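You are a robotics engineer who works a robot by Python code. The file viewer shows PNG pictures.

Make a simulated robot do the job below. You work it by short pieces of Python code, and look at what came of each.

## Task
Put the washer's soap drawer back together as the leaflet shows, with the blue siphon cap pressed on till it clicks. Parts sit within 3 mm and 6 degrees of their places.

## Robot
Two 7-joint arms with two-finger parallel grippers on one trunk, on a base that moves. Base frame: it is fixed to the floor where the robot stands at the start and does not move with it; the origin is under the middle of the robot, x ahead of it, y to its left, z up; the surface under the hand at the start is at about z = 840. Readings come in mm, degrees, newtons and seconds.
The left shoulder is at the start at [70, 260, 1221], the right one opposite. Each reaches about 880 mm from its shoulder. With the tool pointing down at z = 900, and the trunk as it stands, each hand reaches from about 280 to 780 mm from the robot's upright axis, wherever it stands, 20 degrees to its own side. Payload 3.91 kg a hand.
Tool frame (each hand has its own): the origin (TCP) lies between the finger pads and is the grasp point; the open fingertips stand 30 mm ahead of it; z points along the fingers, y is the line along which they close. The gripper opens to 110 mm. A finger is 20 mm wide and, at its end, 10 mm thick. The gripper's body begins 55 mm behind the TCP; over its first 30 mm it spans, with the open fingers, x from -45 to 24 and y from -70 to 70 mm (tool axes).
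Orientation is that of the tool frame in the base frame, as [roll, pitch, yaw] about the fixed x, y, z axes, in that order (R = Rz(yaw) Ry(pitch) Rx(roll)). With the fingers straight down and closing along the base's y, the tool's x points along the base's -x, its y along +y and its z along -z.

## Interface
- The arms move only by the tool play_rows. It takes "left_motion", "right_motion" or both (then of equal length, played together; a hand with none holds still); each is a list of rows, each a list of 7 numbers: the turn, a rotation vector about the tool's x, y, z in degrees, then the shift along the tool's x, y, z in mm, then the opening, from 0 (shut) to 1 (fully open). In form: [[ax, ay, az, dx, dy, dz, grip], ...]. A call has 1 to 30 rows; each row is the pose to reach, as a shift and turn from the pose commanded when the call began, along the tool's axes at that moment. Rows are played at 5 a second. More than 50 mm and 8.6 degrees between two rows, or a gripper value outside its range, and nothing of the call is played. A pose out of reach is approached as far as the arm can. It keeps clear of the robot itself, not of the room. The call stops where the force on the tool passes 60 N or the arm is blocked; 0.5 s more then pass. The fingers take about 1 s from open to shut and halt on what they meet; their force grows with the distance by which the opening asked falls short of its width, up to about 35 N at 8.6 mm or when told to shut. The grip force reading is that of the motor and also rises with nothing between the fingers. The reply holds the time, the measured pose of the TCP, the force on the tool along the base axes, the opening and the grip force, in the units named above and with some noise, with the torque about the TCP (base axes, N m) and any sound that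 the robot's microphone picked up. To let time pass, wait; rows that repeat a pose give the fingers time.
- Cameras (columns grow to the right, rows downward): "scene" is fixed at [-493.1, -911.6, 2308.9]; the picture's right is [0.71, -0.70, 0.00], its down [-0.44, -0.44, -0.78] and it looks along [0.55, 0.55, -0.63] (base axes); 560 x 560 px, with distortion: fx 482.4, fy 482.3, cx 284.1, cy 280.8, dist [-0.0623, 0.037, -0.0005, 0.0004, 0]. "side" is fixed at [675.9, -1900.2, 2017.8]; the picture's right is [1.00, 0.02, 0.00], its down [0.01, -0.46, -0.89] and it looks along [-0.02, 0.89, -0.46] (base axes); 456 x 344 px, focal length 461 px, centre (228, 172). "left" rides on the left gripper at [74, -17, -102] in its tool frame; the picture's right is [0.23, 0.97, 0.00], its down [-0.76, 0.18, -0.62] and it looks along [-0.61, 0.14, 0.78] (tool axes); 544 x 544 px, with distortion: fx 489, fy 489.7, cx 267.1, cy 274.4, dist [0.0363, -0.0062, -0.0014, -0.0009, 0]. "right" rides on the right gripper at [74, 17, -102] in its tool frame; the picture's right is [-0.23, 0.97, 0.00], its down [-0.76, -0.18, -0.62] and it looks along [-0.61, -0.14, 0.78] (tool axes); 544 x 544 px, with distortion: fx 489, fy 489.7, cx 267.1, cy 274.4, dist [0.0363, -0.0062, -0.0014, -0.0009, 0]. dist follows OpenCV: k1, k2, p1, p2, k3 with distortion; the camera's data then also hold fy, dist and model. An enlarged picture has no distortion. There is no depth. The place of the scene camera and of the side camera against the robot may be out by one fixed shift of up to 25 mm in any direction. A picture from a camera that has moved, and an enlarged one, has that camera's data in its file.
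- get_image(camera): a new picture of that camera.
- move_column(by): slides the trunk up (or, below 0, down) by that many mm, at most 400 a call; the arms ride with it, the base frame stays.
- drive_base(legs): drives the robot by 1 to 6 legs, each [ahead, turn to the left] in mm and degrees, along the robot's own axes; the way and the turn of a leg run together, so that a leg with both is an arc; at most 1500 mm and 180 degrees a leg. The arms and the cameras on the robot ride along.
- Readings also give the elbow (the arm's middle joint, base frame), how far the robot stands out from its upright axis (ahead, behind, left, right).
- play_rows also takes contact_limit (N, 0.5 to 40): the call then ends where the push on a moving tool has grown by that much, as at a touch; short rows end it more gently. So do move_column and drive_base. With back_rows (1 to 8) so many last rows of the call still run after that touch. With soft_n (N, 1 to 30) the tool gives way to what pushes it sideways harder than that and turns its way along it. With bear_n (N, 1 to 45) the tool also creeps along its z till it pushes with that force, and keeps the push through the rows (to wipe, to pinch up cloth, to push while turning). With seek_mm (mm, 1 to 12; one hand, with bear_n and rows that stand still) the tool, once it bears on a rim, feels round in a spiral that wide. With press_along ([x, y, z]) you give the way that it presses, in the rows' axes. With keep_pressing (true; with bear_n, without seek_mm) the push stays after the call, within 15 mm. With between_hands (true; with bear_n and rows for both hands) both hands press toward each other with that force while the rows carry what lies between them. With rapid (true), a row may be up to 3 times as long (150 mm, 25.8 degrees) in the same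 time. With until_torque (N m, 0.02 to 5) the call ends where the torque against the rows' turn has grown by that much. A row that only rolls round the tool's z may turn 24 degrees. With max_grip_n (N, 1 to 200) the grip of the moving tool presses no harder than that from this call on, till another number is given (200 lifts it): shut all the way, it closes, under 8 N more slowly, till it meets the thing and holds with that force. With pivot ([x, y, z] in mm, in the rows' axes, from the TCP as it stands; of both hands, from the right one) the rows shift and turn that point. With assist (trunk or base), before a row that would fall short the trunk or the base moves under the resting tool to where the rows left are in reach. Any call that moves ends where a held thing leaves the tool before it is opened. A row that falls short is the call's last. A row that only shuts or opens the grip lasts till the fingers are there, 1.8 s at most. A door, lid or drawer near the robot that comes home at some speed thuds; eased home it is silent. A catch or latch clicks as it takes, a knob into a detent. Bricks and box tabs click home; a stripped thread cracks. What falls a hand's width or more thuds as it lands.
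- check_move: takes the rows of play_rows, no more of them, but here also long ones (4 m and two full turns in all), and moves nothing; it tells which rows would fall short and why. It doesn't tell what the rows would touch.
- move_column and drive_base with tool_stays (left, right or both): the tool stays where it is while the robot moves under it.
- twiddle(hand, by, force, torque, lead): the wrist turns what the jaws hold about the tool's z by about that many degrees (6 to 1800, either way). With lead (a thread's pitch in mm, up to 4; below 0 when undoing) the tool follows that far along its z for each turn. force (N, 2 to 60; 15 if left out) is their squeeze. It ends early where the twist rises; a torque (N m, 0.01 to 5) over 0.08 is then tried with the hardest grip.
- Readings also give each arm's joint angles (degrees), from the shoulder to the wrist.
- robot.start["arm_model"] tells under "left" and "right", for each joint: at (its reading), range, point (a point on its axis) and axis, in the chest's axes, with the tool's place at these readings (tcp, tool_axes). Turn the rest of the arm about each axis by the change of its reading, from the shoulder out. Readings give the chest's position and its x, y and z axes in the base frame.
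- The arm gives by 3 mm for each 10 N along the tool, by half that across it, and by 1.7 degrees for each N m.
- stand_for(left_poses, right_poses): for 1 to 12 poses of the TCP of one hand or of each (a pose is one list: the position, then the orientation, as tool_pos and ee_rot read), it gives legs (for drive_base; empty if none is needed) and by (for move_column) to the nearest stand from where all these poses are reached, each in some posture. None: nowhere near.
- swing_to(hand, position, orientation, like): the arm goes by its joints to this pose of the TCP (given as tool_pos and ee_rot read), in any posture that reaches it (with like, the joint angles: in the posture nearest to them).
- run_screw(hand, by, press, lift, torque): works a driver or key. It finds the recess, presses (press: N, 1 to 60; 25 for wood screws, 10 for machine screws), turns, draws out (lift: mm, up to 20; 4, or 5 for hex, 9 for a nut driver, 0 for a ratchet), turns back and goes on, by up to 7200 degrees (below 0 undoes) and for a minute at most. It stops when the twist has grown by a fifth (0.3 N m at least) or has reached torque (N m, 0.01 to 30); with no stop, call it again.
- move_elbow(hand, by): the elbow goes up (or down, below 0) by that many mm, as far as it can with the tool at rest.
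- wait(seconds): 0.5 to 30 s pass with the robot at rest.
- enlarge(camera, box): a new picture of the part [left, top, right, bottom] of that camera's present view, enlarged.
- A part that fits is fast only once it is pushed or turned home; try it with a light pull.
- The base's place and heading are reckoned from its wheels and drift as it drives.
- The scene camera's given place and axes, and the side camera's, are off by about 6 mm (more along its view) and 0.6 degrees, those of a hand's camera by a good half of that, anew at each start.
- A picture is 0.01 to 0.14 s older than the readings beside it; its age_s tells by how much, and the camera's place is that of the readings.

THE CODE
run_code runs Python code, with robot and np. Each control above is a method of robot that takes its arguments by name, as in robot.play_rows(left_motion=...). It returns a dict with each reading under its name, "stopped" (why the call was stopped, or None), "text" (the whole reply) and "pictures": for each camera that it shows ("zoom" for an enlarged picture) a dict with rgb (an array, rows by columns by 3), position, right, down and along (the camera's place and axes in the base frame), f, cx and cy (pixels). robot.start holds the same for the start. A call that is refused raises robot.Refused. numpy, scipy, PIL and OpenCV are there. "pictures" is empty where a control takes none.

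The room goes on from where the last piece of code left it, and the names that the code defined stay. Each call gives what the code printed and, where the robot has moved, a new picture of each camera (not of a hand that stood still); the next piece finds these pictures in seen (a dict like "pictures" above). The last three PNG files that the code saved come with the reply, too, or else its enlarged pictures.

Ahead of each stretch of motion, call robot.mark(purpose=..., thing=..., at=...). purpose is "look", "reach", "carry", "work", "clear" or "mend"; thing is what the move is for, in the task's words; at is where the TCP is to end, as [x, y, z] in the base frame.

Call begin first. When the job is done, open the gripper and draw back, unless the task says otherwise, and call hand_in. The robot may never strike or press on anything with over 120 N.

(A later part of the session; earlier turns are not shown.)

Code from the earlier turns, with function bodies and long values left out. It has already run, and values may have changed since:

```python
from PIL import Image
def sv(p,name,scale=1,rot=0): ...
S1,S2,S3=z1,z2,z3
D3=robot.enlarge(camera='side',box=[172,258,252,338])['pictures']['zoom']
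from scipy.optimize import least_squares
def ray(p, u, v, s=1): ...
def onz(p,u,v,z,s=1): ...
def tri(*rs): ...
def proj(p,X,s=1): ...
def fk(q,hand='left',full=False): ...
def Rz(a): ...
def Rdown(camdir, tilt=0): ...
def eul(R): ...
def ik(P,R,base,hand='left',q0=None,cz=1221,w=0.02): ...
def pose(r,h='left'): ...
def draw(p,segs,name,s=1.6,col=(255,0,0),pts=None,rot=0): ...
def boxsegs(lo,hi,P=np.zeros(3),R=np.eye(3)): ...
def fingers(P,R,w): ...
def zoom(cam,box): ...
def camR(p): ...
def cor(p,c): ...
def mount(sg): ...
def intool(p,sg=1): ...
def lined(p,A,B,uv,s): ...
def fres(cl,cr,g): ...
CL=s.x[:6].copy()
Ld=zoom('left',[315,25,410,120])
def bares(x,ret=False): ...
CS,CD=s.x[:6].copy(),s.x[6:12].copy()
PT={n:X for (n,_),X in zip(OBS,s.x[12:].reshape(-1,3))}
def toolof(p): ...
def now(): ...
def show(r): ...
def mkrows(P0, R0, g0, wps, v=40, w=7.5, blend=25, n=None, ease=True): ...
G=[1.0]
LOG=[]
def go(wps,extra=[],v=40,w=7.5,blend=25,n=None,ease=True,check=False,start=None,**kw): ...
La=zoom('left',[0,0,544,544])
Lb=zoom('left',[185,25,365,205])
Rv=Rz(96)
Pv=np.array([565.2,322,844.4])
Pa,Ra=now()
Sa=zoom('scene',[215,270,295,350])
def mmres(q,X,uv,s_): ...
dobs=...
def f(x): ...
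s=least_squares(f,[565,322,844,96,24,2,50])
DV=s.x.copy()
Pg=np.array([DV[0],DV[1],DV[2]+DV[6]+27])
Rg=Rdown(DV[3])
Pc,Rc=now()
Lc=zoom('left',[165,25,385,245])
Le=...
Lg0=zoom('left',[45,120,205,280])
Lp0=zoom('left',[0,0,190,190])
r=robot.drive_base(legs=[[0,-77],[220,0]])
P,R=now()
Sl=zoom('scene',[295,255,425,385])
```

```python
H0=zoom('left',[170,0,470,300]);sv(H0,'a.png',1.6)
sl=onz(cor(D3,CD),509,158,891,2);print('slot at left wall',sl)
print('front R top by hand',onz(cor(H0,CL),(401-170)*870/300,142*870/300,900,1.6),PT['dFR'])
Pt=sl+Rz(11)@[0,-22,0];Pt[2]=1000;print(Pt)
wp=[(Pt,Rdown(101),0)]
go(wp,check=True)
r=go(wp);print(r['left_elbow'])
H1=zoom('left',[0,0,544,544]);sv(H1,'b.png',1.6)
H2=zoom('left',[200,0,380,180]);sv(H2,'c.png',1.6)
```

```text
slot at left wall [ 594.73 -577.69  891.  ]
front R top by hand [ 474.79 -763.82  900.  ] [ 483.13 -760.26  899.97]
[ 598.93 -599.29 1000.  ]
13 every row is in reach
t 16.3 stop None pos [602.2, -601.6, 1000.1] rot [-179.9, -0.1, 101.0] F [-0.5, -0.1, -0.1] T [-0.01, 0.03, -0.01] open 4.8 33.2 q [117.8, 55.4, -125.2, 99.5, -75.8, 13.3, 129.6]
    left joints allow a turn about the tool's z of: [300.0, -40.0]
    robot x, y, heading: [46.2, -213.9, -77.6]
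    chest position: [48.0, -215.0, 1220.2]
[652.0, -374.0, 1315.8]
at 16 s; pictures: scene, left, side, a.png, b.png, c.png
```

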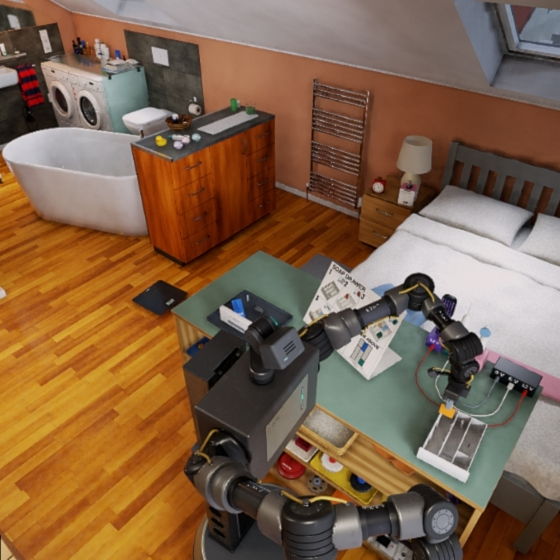

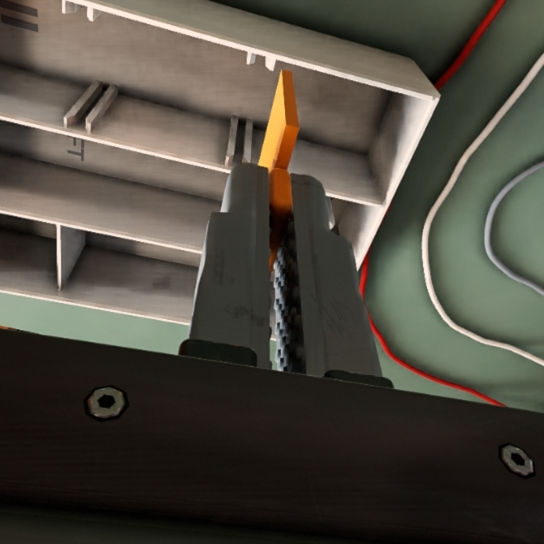

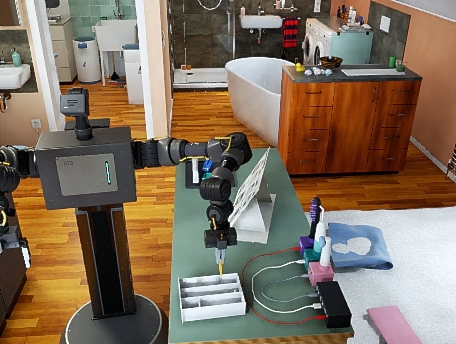

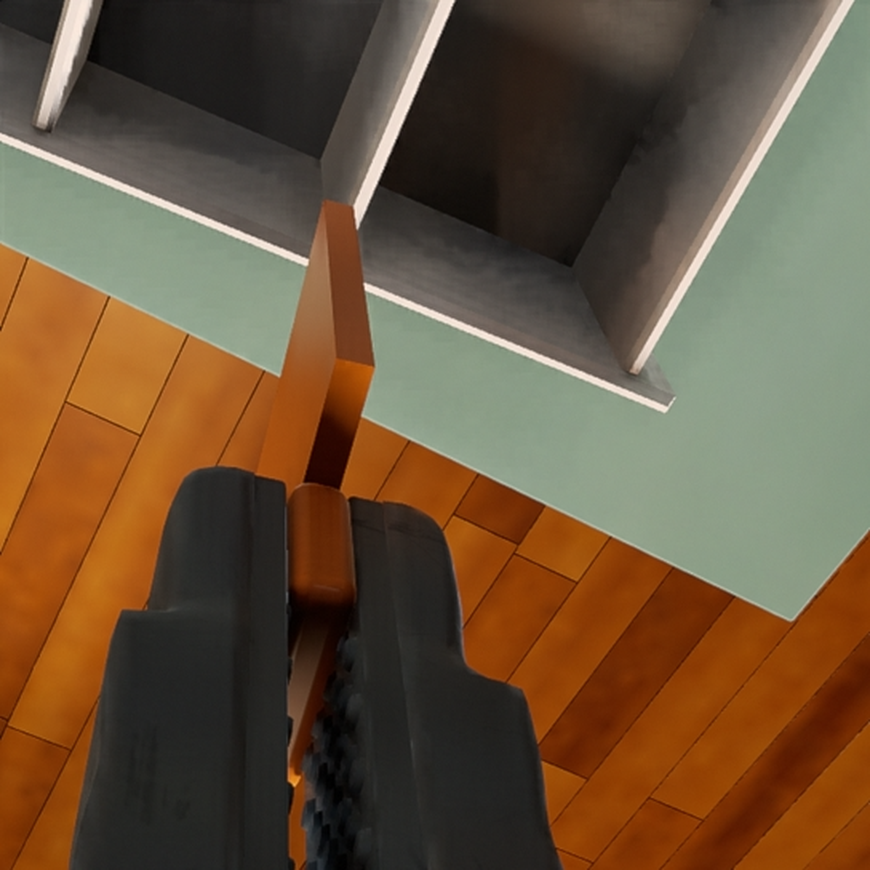

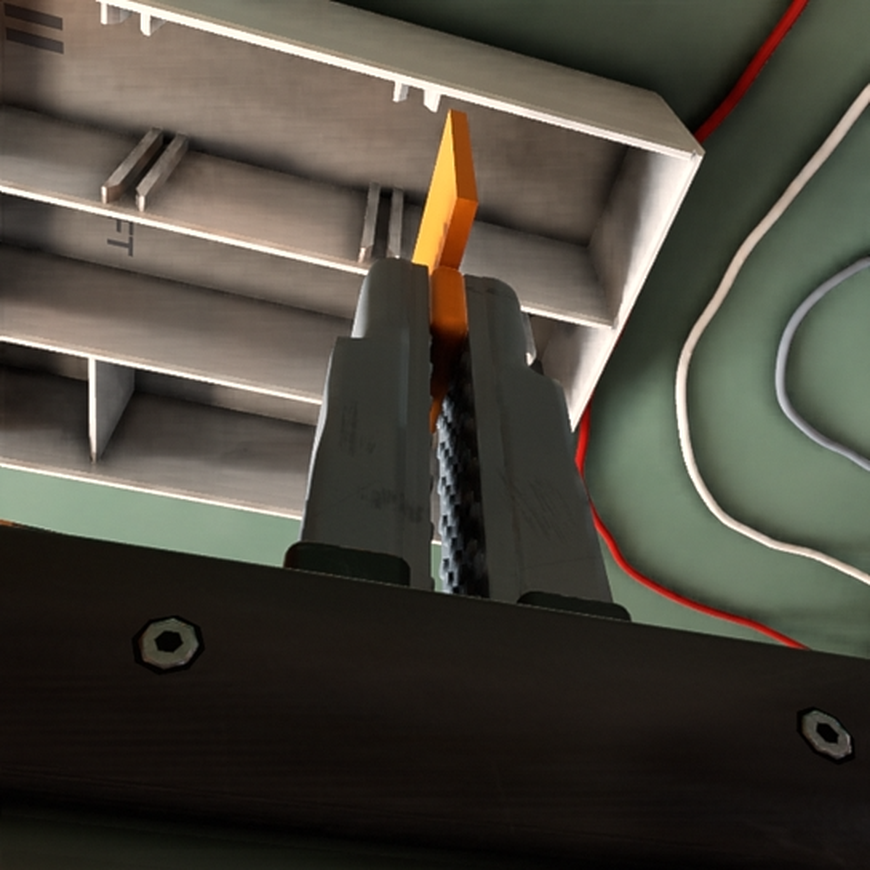

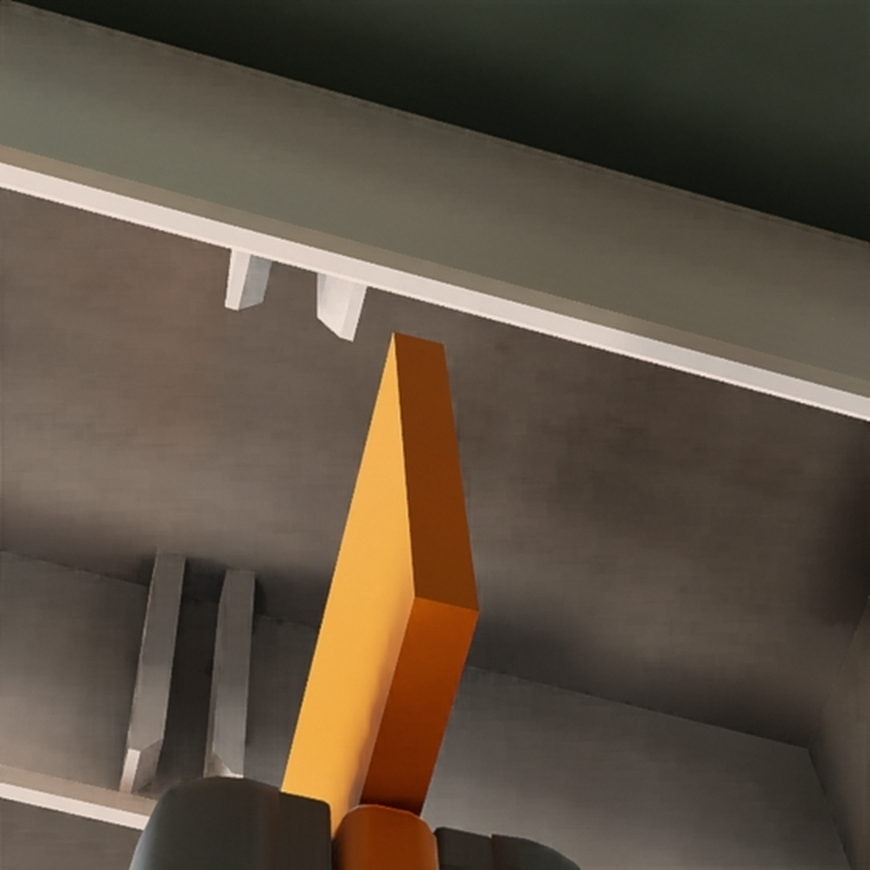

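```python
H3=zoom('left',[0,0,300,300]);H4=zoom('left',[280,50,500,270])
names=['a','b','h','L','w','hp','s2','ro','ri','ry1','ry2','hr','hc','fl']
g0=dict(a=25.5,b=76.5,h=54,L=216,w=84,hp=59,s2=145,ro=4.8,ri=2.3,ry1=70,ry2=32,hr=51,hc=46,fl=2.5)
def W(ps,X): return ps[:3]+Rz(ps[3])@np.array(X,float)
def pr(p,c,ps,X,uv,s_,sg=.3): return [e/sg for e in mmres(cor(p,c),W(ps,X),uv,s_)]
def lr(p,c,ps,A,B,uvs,s_,sg=.3):
    q=cor(p,c);A=W(ps,A);B=W(ps,B);o=[]
    for uv in uvs:
        o_,d=ray(q,*uv,s_);n=np.cross(d,B-A);n/=np.linalg.norm(n);o.append(n@(A-o_)/sg)
    return o
def dres1(ph,pw,g):
    a,b,h,L,w,hp,s2,ro,ri,ry1,ry2,hr,hc,fl=[g[n] for n in names];o=[]
    o+=lr(H2,CL,ph,(0,b,h),(L,b,h),[(0,162),(869,396)],1.6,.15)+lr(H2,CL,ph,(0,a,h),(L,a,h),[(0,779),(140,812)],1.6,.15)
    for X,uv in [((s2-ro,ry1,hr),(232,307)),((s2+ro,ry1,hr),(345,339)),((s2-ri,ry1,hc),(263,302)),((s2+ri,ry1,hc),(317,316)),((s2-ri,ry2,fl),(185,557)),((s2+ri,ry2,fl),(226,567)),((s2-ro,ry2,hr),(133,749)),((s2-ri,ry2,hc),(163,740))]: o+=pr(H2,CL,ph,X,uv,1.6,.2)
    o+=pr(H1,CL,ph,(L,b,h),(699,152),1.6,.5)+pr(H1,CL,ph,(L,a,h),(617,327),1.6,.7)
    o+=lr(H1,CL,ph,(0,b,h),(L,b,h),[(134,0)],1.6,.6)+lr(H1,CL,ph,(0,a,h),(L,a,h),[(0,185)],1.6,.4)+lr(H1,CL,ph,(0,-a,h),(L,-a,h),[(0,335),(320,400)],1.6,.5)+lr(H1,CL,ph,(0,-b,h),(L,-b,h),[(0,464),(298,514)],1.6,.5)
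    o+=lr(H0,CL,ph,(0,w,hp),(0,-w,hp),[(0,134),(668,405)],1.6)+pr(H0,CL,ph,(0,-w+1,hp),(668,405),1.6,.6)
    o+=lr(H0,CL,ph,(0,-b,h),(L,-b,h),[(840,0),(630,371)],1.6)+lr(H0,CL,ph,(0,-a,h),(L,-a,h),[(442,0),(355,207)],1.6)
    for X,u1,u2 in [((L,b,h),(332,106),(672,130)),((L,-b,h),(684,276),(742,382)),((0,w,hp),(130,456),(168,166)),((0,-w,hp),(541,674),(201,446)),((-1,-w,0),(506,758),(200,561))]:
        o+=pr(S3,CS,pw,X,u1,1.5,.8)+pr(D3,CD,pw,X,u2,2,.8)
    o+=[(fl-2.5)/.7,(ph[2]-pw[2])/1.5,(ph[2]-841)/2]
    return o
s=least_squares(lambda x:dres1(x[:4],x[4:8],dict(zip(names,x[8:]))),np.r_[460,-682,841,11,467,-679,841,11,[g0[n] for n in names]])
PH,PW=s.x[:4].copy(),s.x[4:8].copy();g=dict(zip(names,s.x[8:]));print(PH,PW,{k:round(v,2) for k,v in g.items()});print(s.fun);print(np.sqrt(np.diag(np.linalg.inv(s.jac.T@s.jac))))
def dsegs(ps):
    a,b,h,L,w,hp=[g[n] for n in names[:6]]
    S=[((0,y,h),(L,y,h)) for y in(a,b,-a,-b)]+[((L,b,h),(L,-b,h)),((0,w,hp),(0,-w,hp)),((0,w,hp),(0,w,0)),((0,-w,hp),(0,-w,0))]
    return [(W(ps,A),W(ps,B)) for A,B in S]
draw(cor(H3,CL),dsegs(PH),'a.png');draw(cor(H4,CL),dsegs(PH),'b.png');draw(cor(H0,CL),dsegs(PH),'c.png')
print('slot centre',W(PH,(g['s2'],(g['a']+g['b'])/2,g['h'])),W(PH,(g['s2'],(g['ry1']+g['ry2'])/2,g['fl'])))
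# divider in the tool frame
P,R=now()
print('div in tool at grasp',Rc.T@(DV[:3]-Pc))
for p,uvs in [(Le,[(458,175),(500,184),(477,391),(529,403)]),(H2,[(395,333),(444,344),(415,597),(479,611)])]:
    q=cor(intool(p),CL);print([onz(q,*uv,z,1.6) for uv,z in zip(uvs,[75.7,75.7,27.1,27.1])])
```

```text
[ 460.8  -681.37  840.58   10.09] [ 467.22 -678.93  840.82   10.72] {'a': np.float64(23.82), 'b': np.float64(75.88), 'h': np.float64(55.24), 'L': np.float64(214.85), 'w': np.float64(83.33), 'hp': np.float64(59.61), 's2': np.float64(141.87), 'ro': np.float64(4.89), 'ri': np.float64(2.32), 'ry1': np.float64(68.78), 'ry2': np.float64(28.17), 'hr': np.float64(52.03), 'hc': np.float64(48.41), 'fl': np.float64(2.51)}
[-0.23 -0.21  0.15 -0.38 -0.64  0.    0.05 -0.72 -0.51  0.12 -0.72  0.19  0.62  0.02  0.77  0.12  0.38  0.51  0.05 -0.23  0.52  1.41  1.04 -0.01
  0.77 -0.07 -0.31 -0.56 -1.75  0.42 -0.24  0.89 -0.71  0.22  1.41  0.59 -0.26  0.05  0.52  0.9  -0.44  0.52 -0.3   0.02 -1.62 -1.6   0.18 -0.38
  1.26 -0.22  0.52  0.48 -0.96  0.9  -0.54 -0.5   1.85 -0.07  0.01 -0.16 -0.21]
[0.26 0.24 0.94 0.09 0.34 0.41 0.87 0.13 0.13 0.16 0.94 0.43 0.35 1.01 0.31 0.12 0.09 0.36 0.49 0.77 0.78 0.7 ]
slot centre [ 591.75 -607.44  895.82] [ 591.99 -608.79  843.09]
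div in tool at grasp [ 0.19 -0.59 75.67]
[array([23.94, -2.07, 75.7 ]), array([24.05,  1.65, 75.7 ]), array([24.08, -1.88, 27.1 ]), array([24.09,  1.72, 27.1 ])]
[array([23.94, -1.78, 75.7 ]), array([24.01,  1.78, 75.7 ]), array([24.06, -1.83, 27.1 ]), array([24.1 ,  1.79, 27.1 ])]
at 16 s; pictures: a.png, b.png, c.png
```

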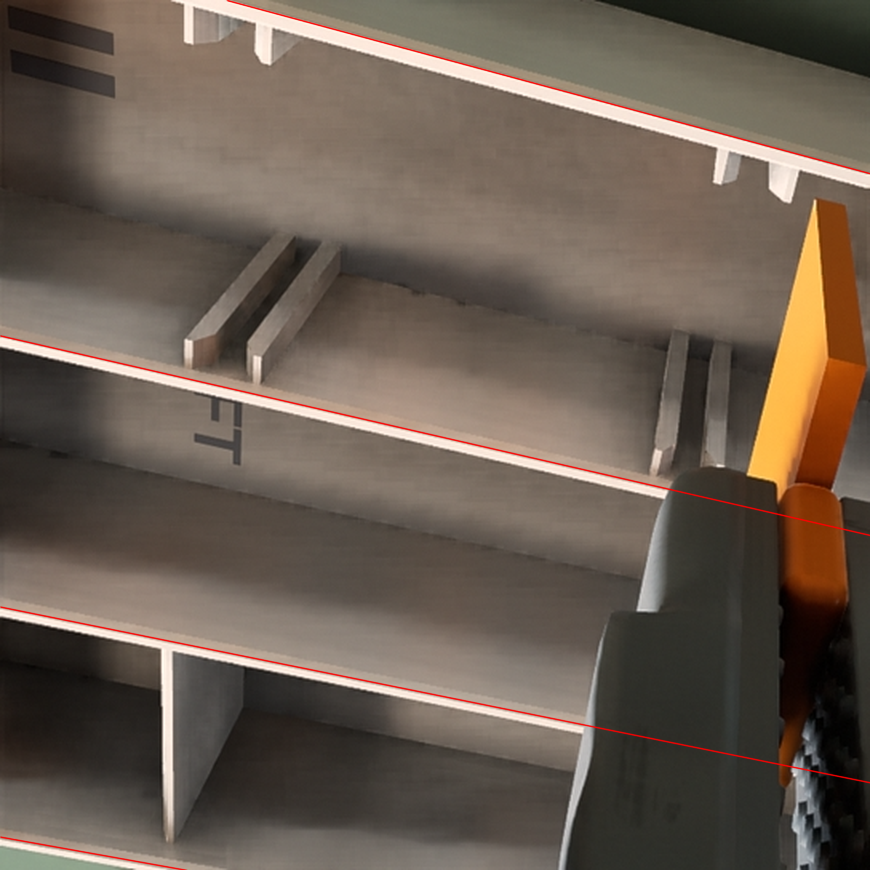

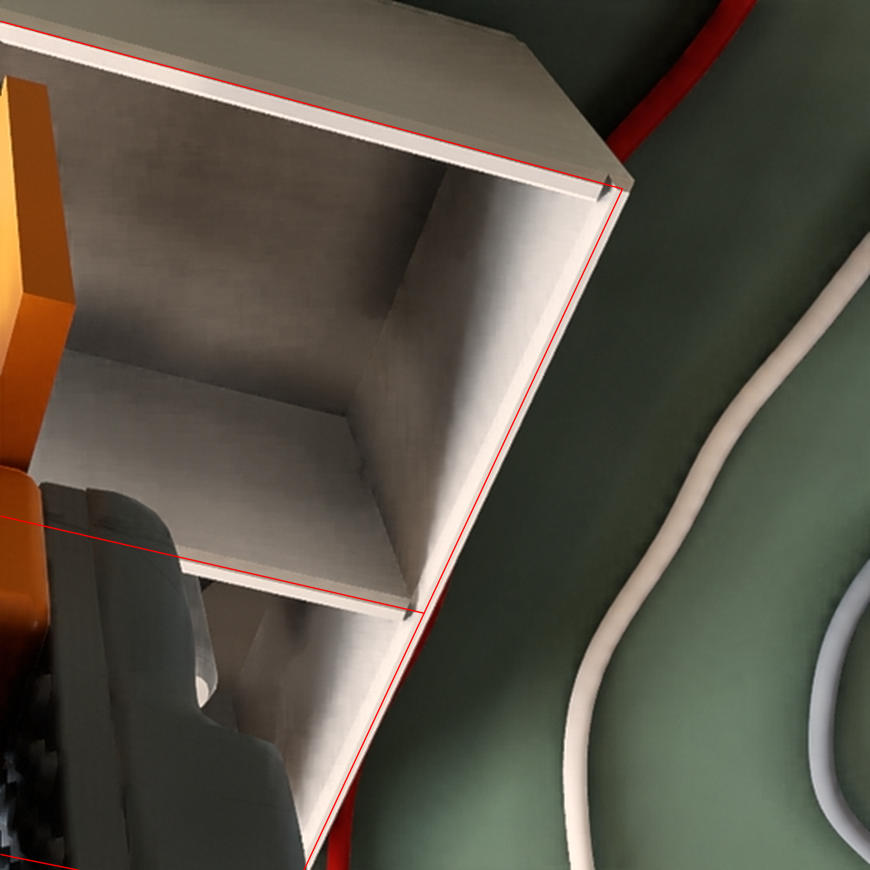

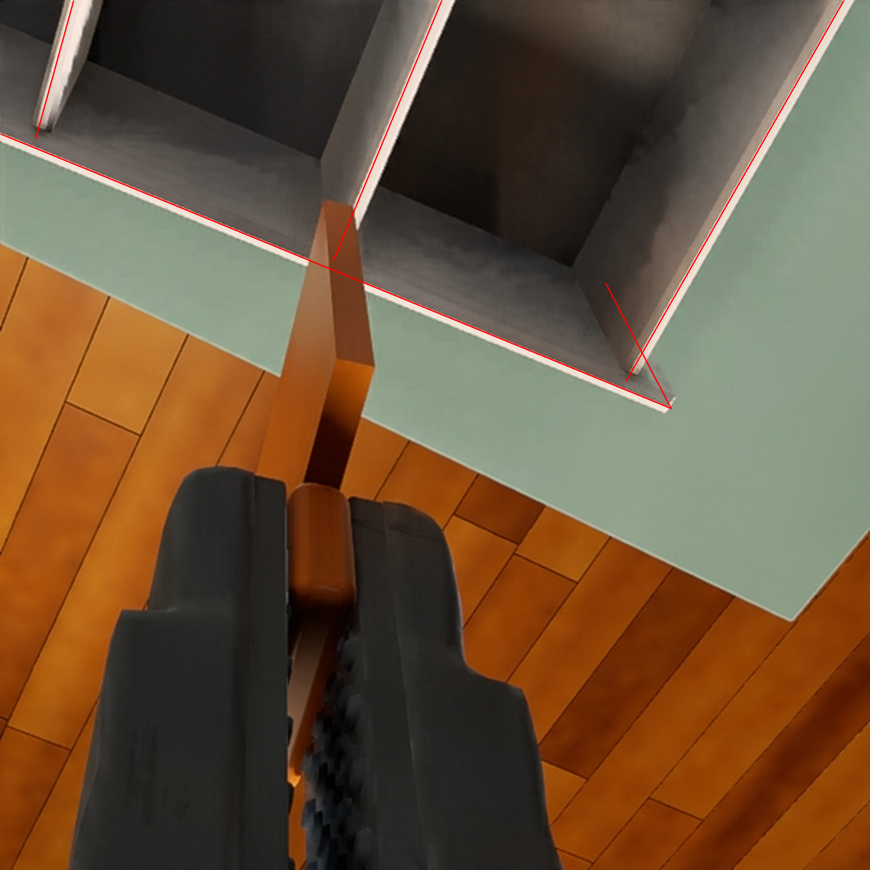

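```python
Ri=Rdown(PH[3]+90)
Pt=W(PH,(g['s2'],48.9-0.2,0));Pt[2]=973.5;print(Pt)
r=go([(Pt,Ri,0)],v=15)
P,R=now();print(P,eul(R),'bottom in drawer',Rz(-PH[3])@(P+R@[.2,0,75.7]-PH[:3]))
H5=zoom('left',[200,20,380,200]);sv(H5,'a.png',1.6)
H6=zoom('left',[0,0,544,544]);draw(cor(H6,CL),dsegs(PH),'b.png')
Sx=zoom('scene',[425,395,470,440]);Dx=zoom('side',[200,262,240,292])
im=Image.new('RGB',(560+742,560));im.paste(Image.fromarray(Sx['rgb']),(0,0));im.paste(Image.fromarray(Dx['rgb']).resize((742,560),Image.LANCZOS),(560,0));im.save('c.png')
```

```text
[ 591.95 -608.58  973.5 ]
t 17.4 stop None pos [593.9, -611.2, 974.9] rot [-179.9, 0.0, 100.7] F [0.1, 0.4, -0.7] T [-0.01, -0.03, 0.01] open 4.8 33.5 q [113.9, 54.1, -124.9, 98.5, -73.0, 11.5, 129.9]
    left joints allow a turn about the tool's z of: [300.0, -40.0]
    robot x, y, heading: [46.2, -213.9, -77.6]
    chest position: [48.0, -215.0, 1220.2]
[ 593.09 -609.99  974.13] [-179.84   -0.02  100.42] bottom in drawer [142.54  47.33  57.85]
at 17 s; pictures: scene, left, side, a.png, b.png, c.png
```

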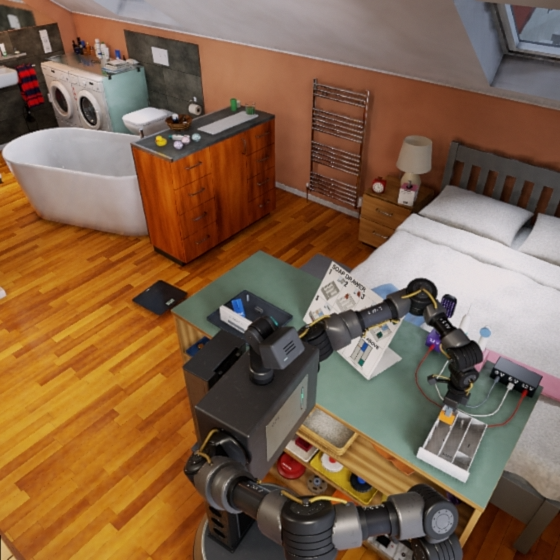

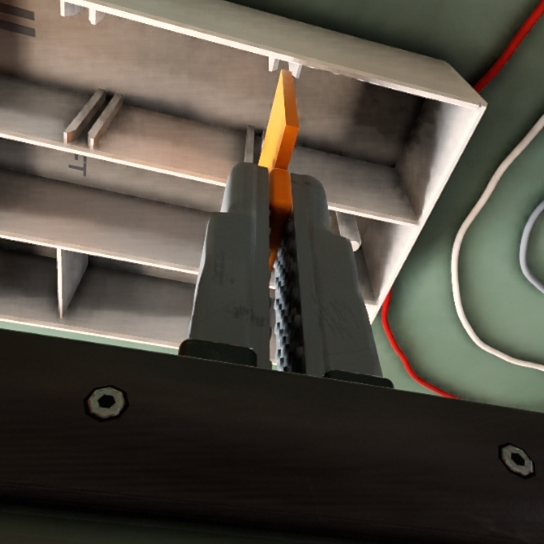

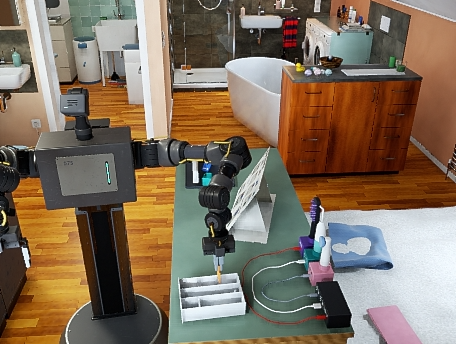

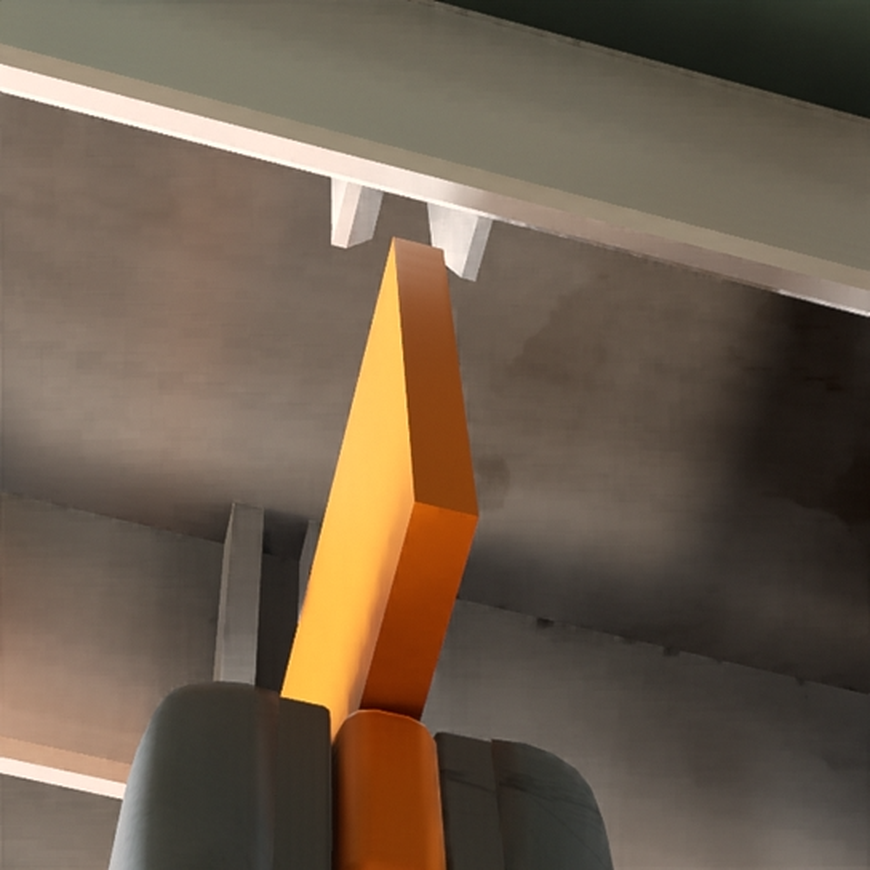

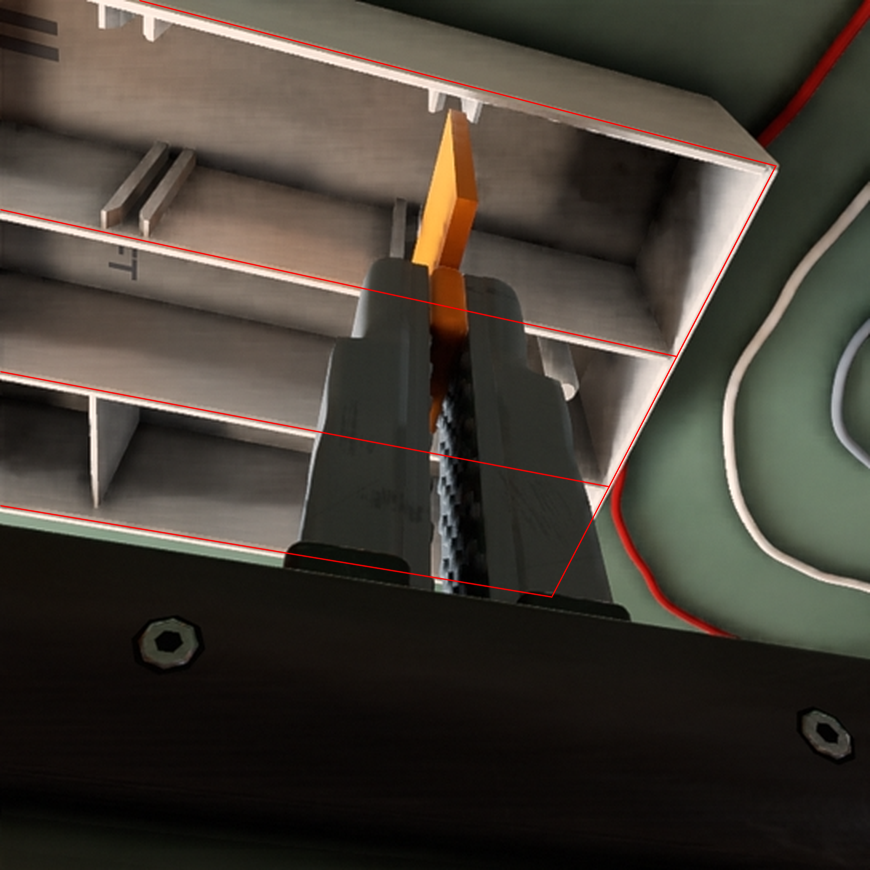

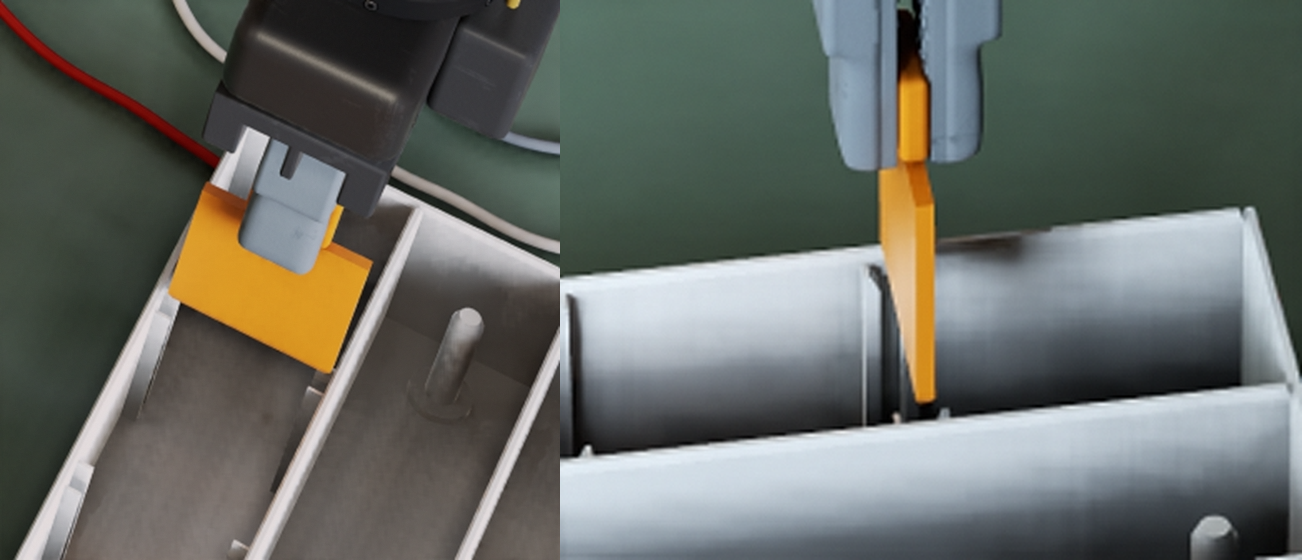

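```python
def indr(X,ps=None):
    ps=PH if ps is None else ps;return Rz(-ps[3])@(np.array(X)-ps[:3])
for a_,b_ in [((232,307),(339,246)),((345,339),(468,279)),((263,302),(373,239))]:
    print(indr(onz(cor(H5,CL),*b_,PH[2]+(g['hr'] if a_[0]!=263 else g['hc']),1.6)),indr(tri(ray(cor(H2,CL),*a_,1.6),ray(cor(H5,CL),*b_,1.6))[0]))
Hpeg=zoom('left',[310,190,400,280]);Hcross=zoom('left',[0,220,140,360])
robot.mark(purpose='carry',thing='orange divider',at=[592,-608.6,919])
r=go([([Pt[0],Pt[1],972],Ri,0),([Pt[0],Pt[1],917],Ri,0)],v=5,blend=0.1,contact_limit=5)
P,R=now();print(P,eul(R),'bottom in drawer',indr(P+R@[.2,0,75.7]))
H7=zoom('left',[150,20,400,270]);sv(H7,'a.png',1.6)
def both(b1,b2,name='c.png'):
    a=zoom('scene',b1);b=zoom('side',b2)
    im=Image.new('RGB',(560+742,560));im.paste(Image.fromarray(a['rgb']),(0,0));im.paste(Image.fromarray(b['rgb']).resize((742,560),Image.LANCZOS),(560,0));im.save(name);return a,b
_=both([425,395,470,440],[200,262,240,292])
```

```text
[137.33  67.97  52.03] [136.94  69.92  57.47]
[147.14  67.94  52.03] [146.26  70.24  58.95]
[139.93  68.04  48.41] [139.4   70.13  54.56]
t 20.8 stop stopped in row 14 (left hand): the force on the tool changed by as much as was asked; the commanded pose now lies on the row's line, as far along as the tool got pos [593.0, -607.6, 920.7] rot [179.8, -0.3, 100.1] F [0.6, -0.6, 0.2] T [-0.05, -0.03, -0.01] open 4.8 33.2 q [107.6, 53.5, -126.7, 97.6, -66.9, 7.3, 129.8]
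    left joints allow a turn about the tool's z of: [300.0, -40.0]
    robot x, y, heading: [46.2, -213.9, -77.6]
    chest position: [47.9, -214.9, 1220.2]
    stopped in row 14 (left hand): the force on the tool changed by as much as was asked; the commanded pose now lies on the row's line, as far along as the tool got
[ 590.94 -606.7   919.65] [179.72  -0.18  99.96] bottom in drawer [141.57  51.17   3.37]
at 21 s; pictures: scene, left, side, a.png, c.png
```

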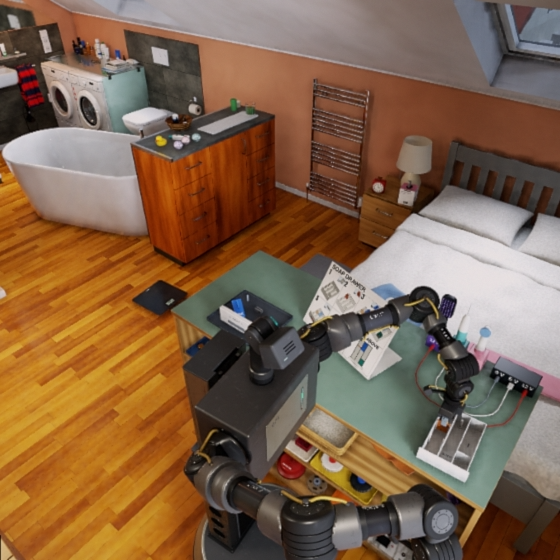

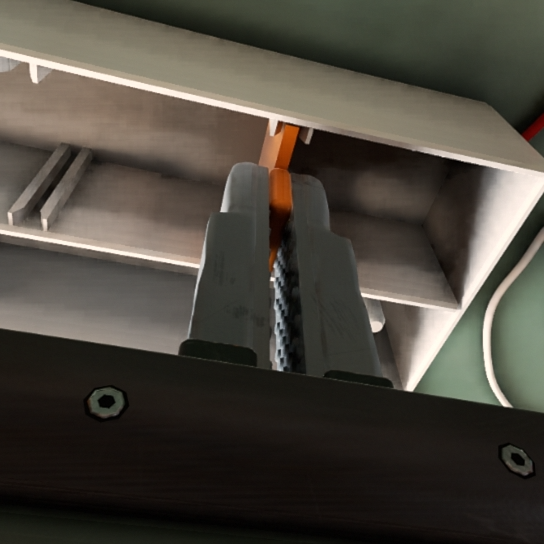

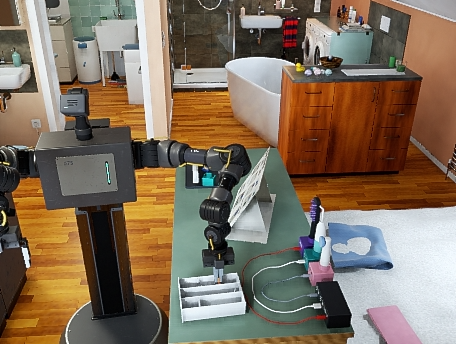

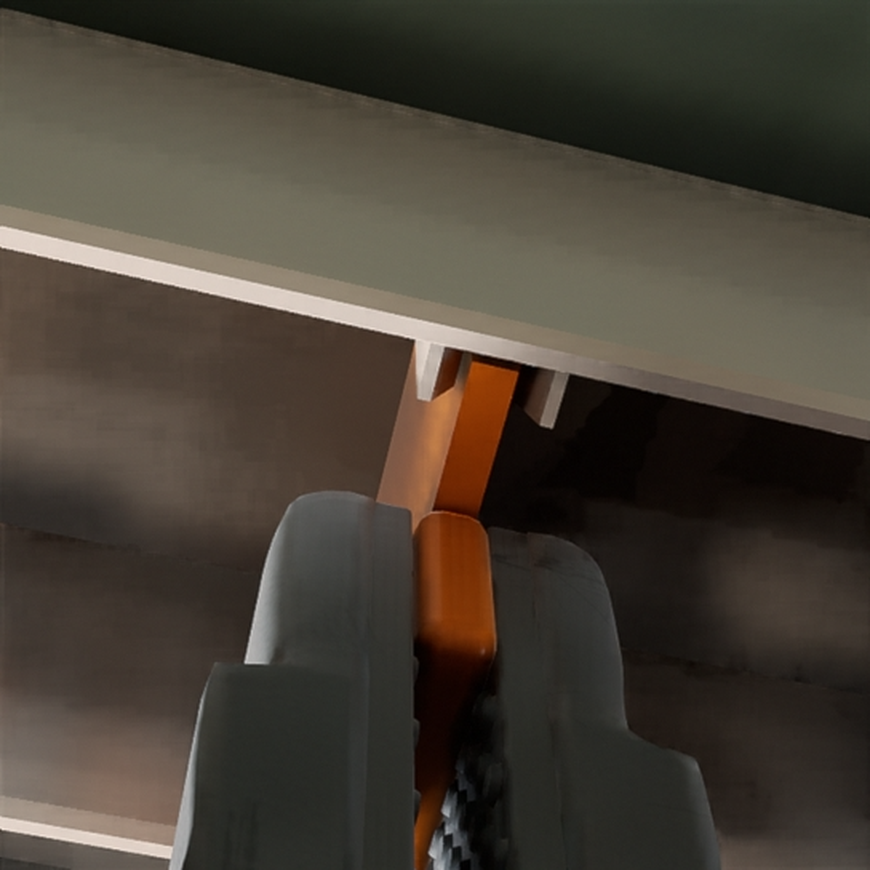

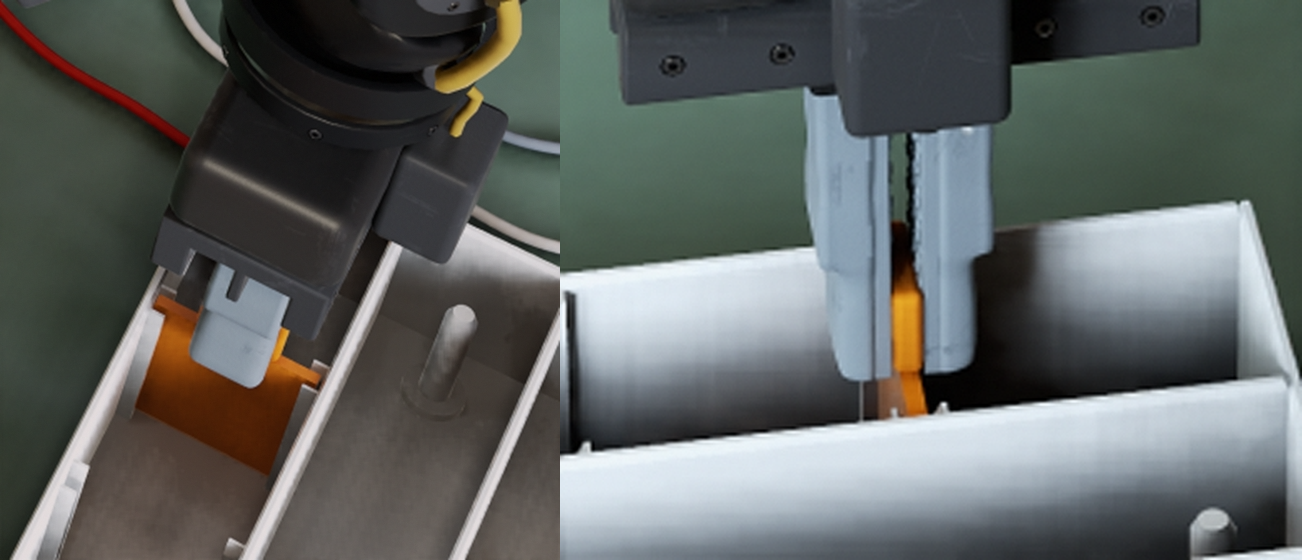

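```python
print(r['left_elbow'])
q=np.array(r['left_joint angles'])
B=np.array([47,-214.5,0])
def carry(head,az=42,rad=560,z=1060): return B+Rz(head+az)@[rad,0,z]
qc,e=ik(carry(-77.6),Rdown(10),(47,-214.5,-77.6),q0=q);print(carry(-77.6),qc,e,fk(qc,full=True)[2][3])
for hd in(-10,-20,-30):
    print(hd,carry(hd))
    for n,P_,R_ in [('cap',[498,388,915],Rdown(63,36)),('gr',[512,201,920],Rdown(-12)),('pa',[417,310,925],Rdown(96)),('pa',[417,310,925],Rdown(-84))]:
        q1,e=ik(P_,R_,(47,-214.5,hd),q0=qc);print(n,q1.round(),round(e,1),B+Rz(hd)@fk(q1,full=True)[2][3]+[0,0,1220])
P,R=now()
wp=[(P,R,.2),(P+[0,0,50],R,.25),(carry(-77.6),Rdown(10),.3)]
go(wp[1:],check=True)
```

```text
[654.3, -396.7, 1275.2]
[ 502.34 -540.49 1060.  ] [ 129.04   55.41 -121.8   126.21  -78.73   17.89   64.13] 0.008371416857594205 [263.74 556.63 136.38]
-10 [ 521.91   82.25 1060.  ]
cap [ 117.   89. -135.  114.  -79.  -42.    9.] 0.0 [ 259.84  396.01 1212.83]
gr [ 119.   71. -137.  117.  -69.   -0.  -50.] 0.0 [ 353.98  352.7  1269.23]
pa [ 89.  98. -96. 119. -84.  -3.  37.] 0.0 [ 205.79  406.54 1217.29]
pa [  89.   98.  -96.  119.  -84.   -3. -143.] 0.0 [ 205.81  406.53 1217.3 ]
-20 [ 566.22   -4.72 1060.  ]
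cap [ 105.  110. -116.  116.  -82.  -46.    0.] 0.0 [ 236.81  381.93 1179.67]
gr [ 100.   93. -107.  122.  -84.   -4.  -53.] 0.1 [ 341.84  358.77 1212.76]
pa [ 90. 115. -97. 121. -84.  -3.  31.] 0.0 [ 197.53  385.72 1217.42]
pa [  90.  115.  -97.  121.  -84.   -3. -149.] 0.0 [ 197.56  385.72 1217.43]
-30 [ 594.76  -98.07 1060.  ]
cap [  93.  127. -108.  117.  -71.  -44.  -11.] 0.0 [ 222.01  354.77 1200.7 ]
gr [ 91. 111. -99. 125. -84.  -5. -58.] 0.0 [ 329.5   344.17 1212.96]
pa [ 90. 132. -97. 119. -84.  -3.  23.] 0.0 [ 188.7   352.43 1217.33]
pa [  90.  132.  -97.  119.  -84.   -3. -157.] 0.0 [ 188.74  352.44 1217.34]
15 every row is in reach
at 21 s; pictures: scene, side
```

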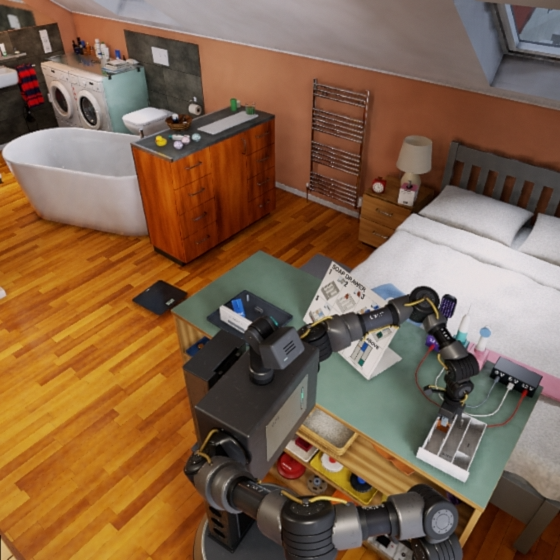

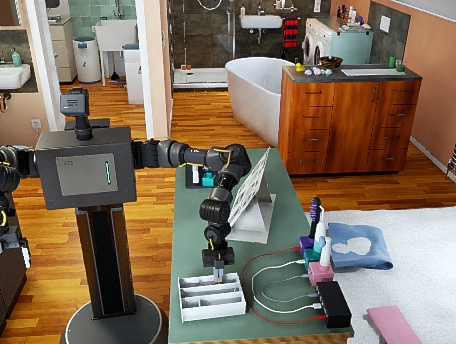

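```python
def go(wps,extra=[],pre=[],v=40,w=7.5,blend=25,n=None,ease=True,check=False,start=None,**kw):
    P,R=now() if start is None else start
    rows=[[0,0,0,0,0,0,g_] for g_ in pre]+mkrows(P,R,pre[-1] if pre else G[0],wps,v,w,blend,n,ease)
    for g_ in extra: rows.append(rows[-1][:6]+[g_])
    if check: print(len(rows),robot.check_move(left_motion=rows)['text']);return
    r=robot.play_rows(left_motion=rows,**kw);G[0]=rows[-1][6];LOG.append(r);show(r)
    P,R=now();print('   now',P,eul(R),'err',P-np.array(wps[-1][0]));return r
P,R=now()
robot.mark(purpose='clear',thing='orange divider',at=[502,-540,1060])
r=go([(P+[0,0,60],R,.25),(carry(-77.6),Rdown(10),.3)],pre=[.2])
robot.mark(purpose='reach',thing='blue siphon cap',at=[498,388,915])
_=both([405,392,505,492],[165,258,265,333],'a.png');S3b,D3b=_
r=robot.drive_base(legs=[[0,66]]);show(r)
P,R=now();print(P,eul(R))
Sc=zoom('scene',[222,288,258,324]);Dc=zoom('side',[192,151,224,175]);sv(Sc,'b.png',1.5);sv(Dc,'c.png',2)
```

```text
t 24.8 stop None pos [504.6, -540.4, 1061.6] rot [180.0, 0.2, 10.1] F [0.3, 0.0, 0.3] T [-0.02, -0.01, -0.02] open 31.7 0.1 q [131.9, 54.7, -125.3, 126.2, -76.6, 18.7, 64.0]
    left joints allow a turn about the tool's z of: [230.0, -100.0]
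    robot x, y, heading: [46.2, -213.9, -77.6]
    chest position: [48.1, -214.8, 1220.0]
   now [ 503.07 -538.65 1060.6 ] [179.99   0.23   9.93] err [0.74 1.84 0.6 ]
t 28.2 stop None pos [528.9, 74.4, 1061.5] rot [-179.9, 0.2, 76.7] F [0.4, -0.3, 0.3] T [0.01, 0.0, 0.0] open 31.7 0.1 q [131.7, 54.7, -125.2, 126.0, -76.6, 18.7, 64.0]
    robot x, y, heading: [48.2, -214.3, -11.0]
    chest position: [48.1, -215.4, 1220.0]
[ 528.49   74.34 1061.05] [180.     0.12  76.63]
at 28 s; pictures: scene, right, left, side, a.png, b.png, c.png
```

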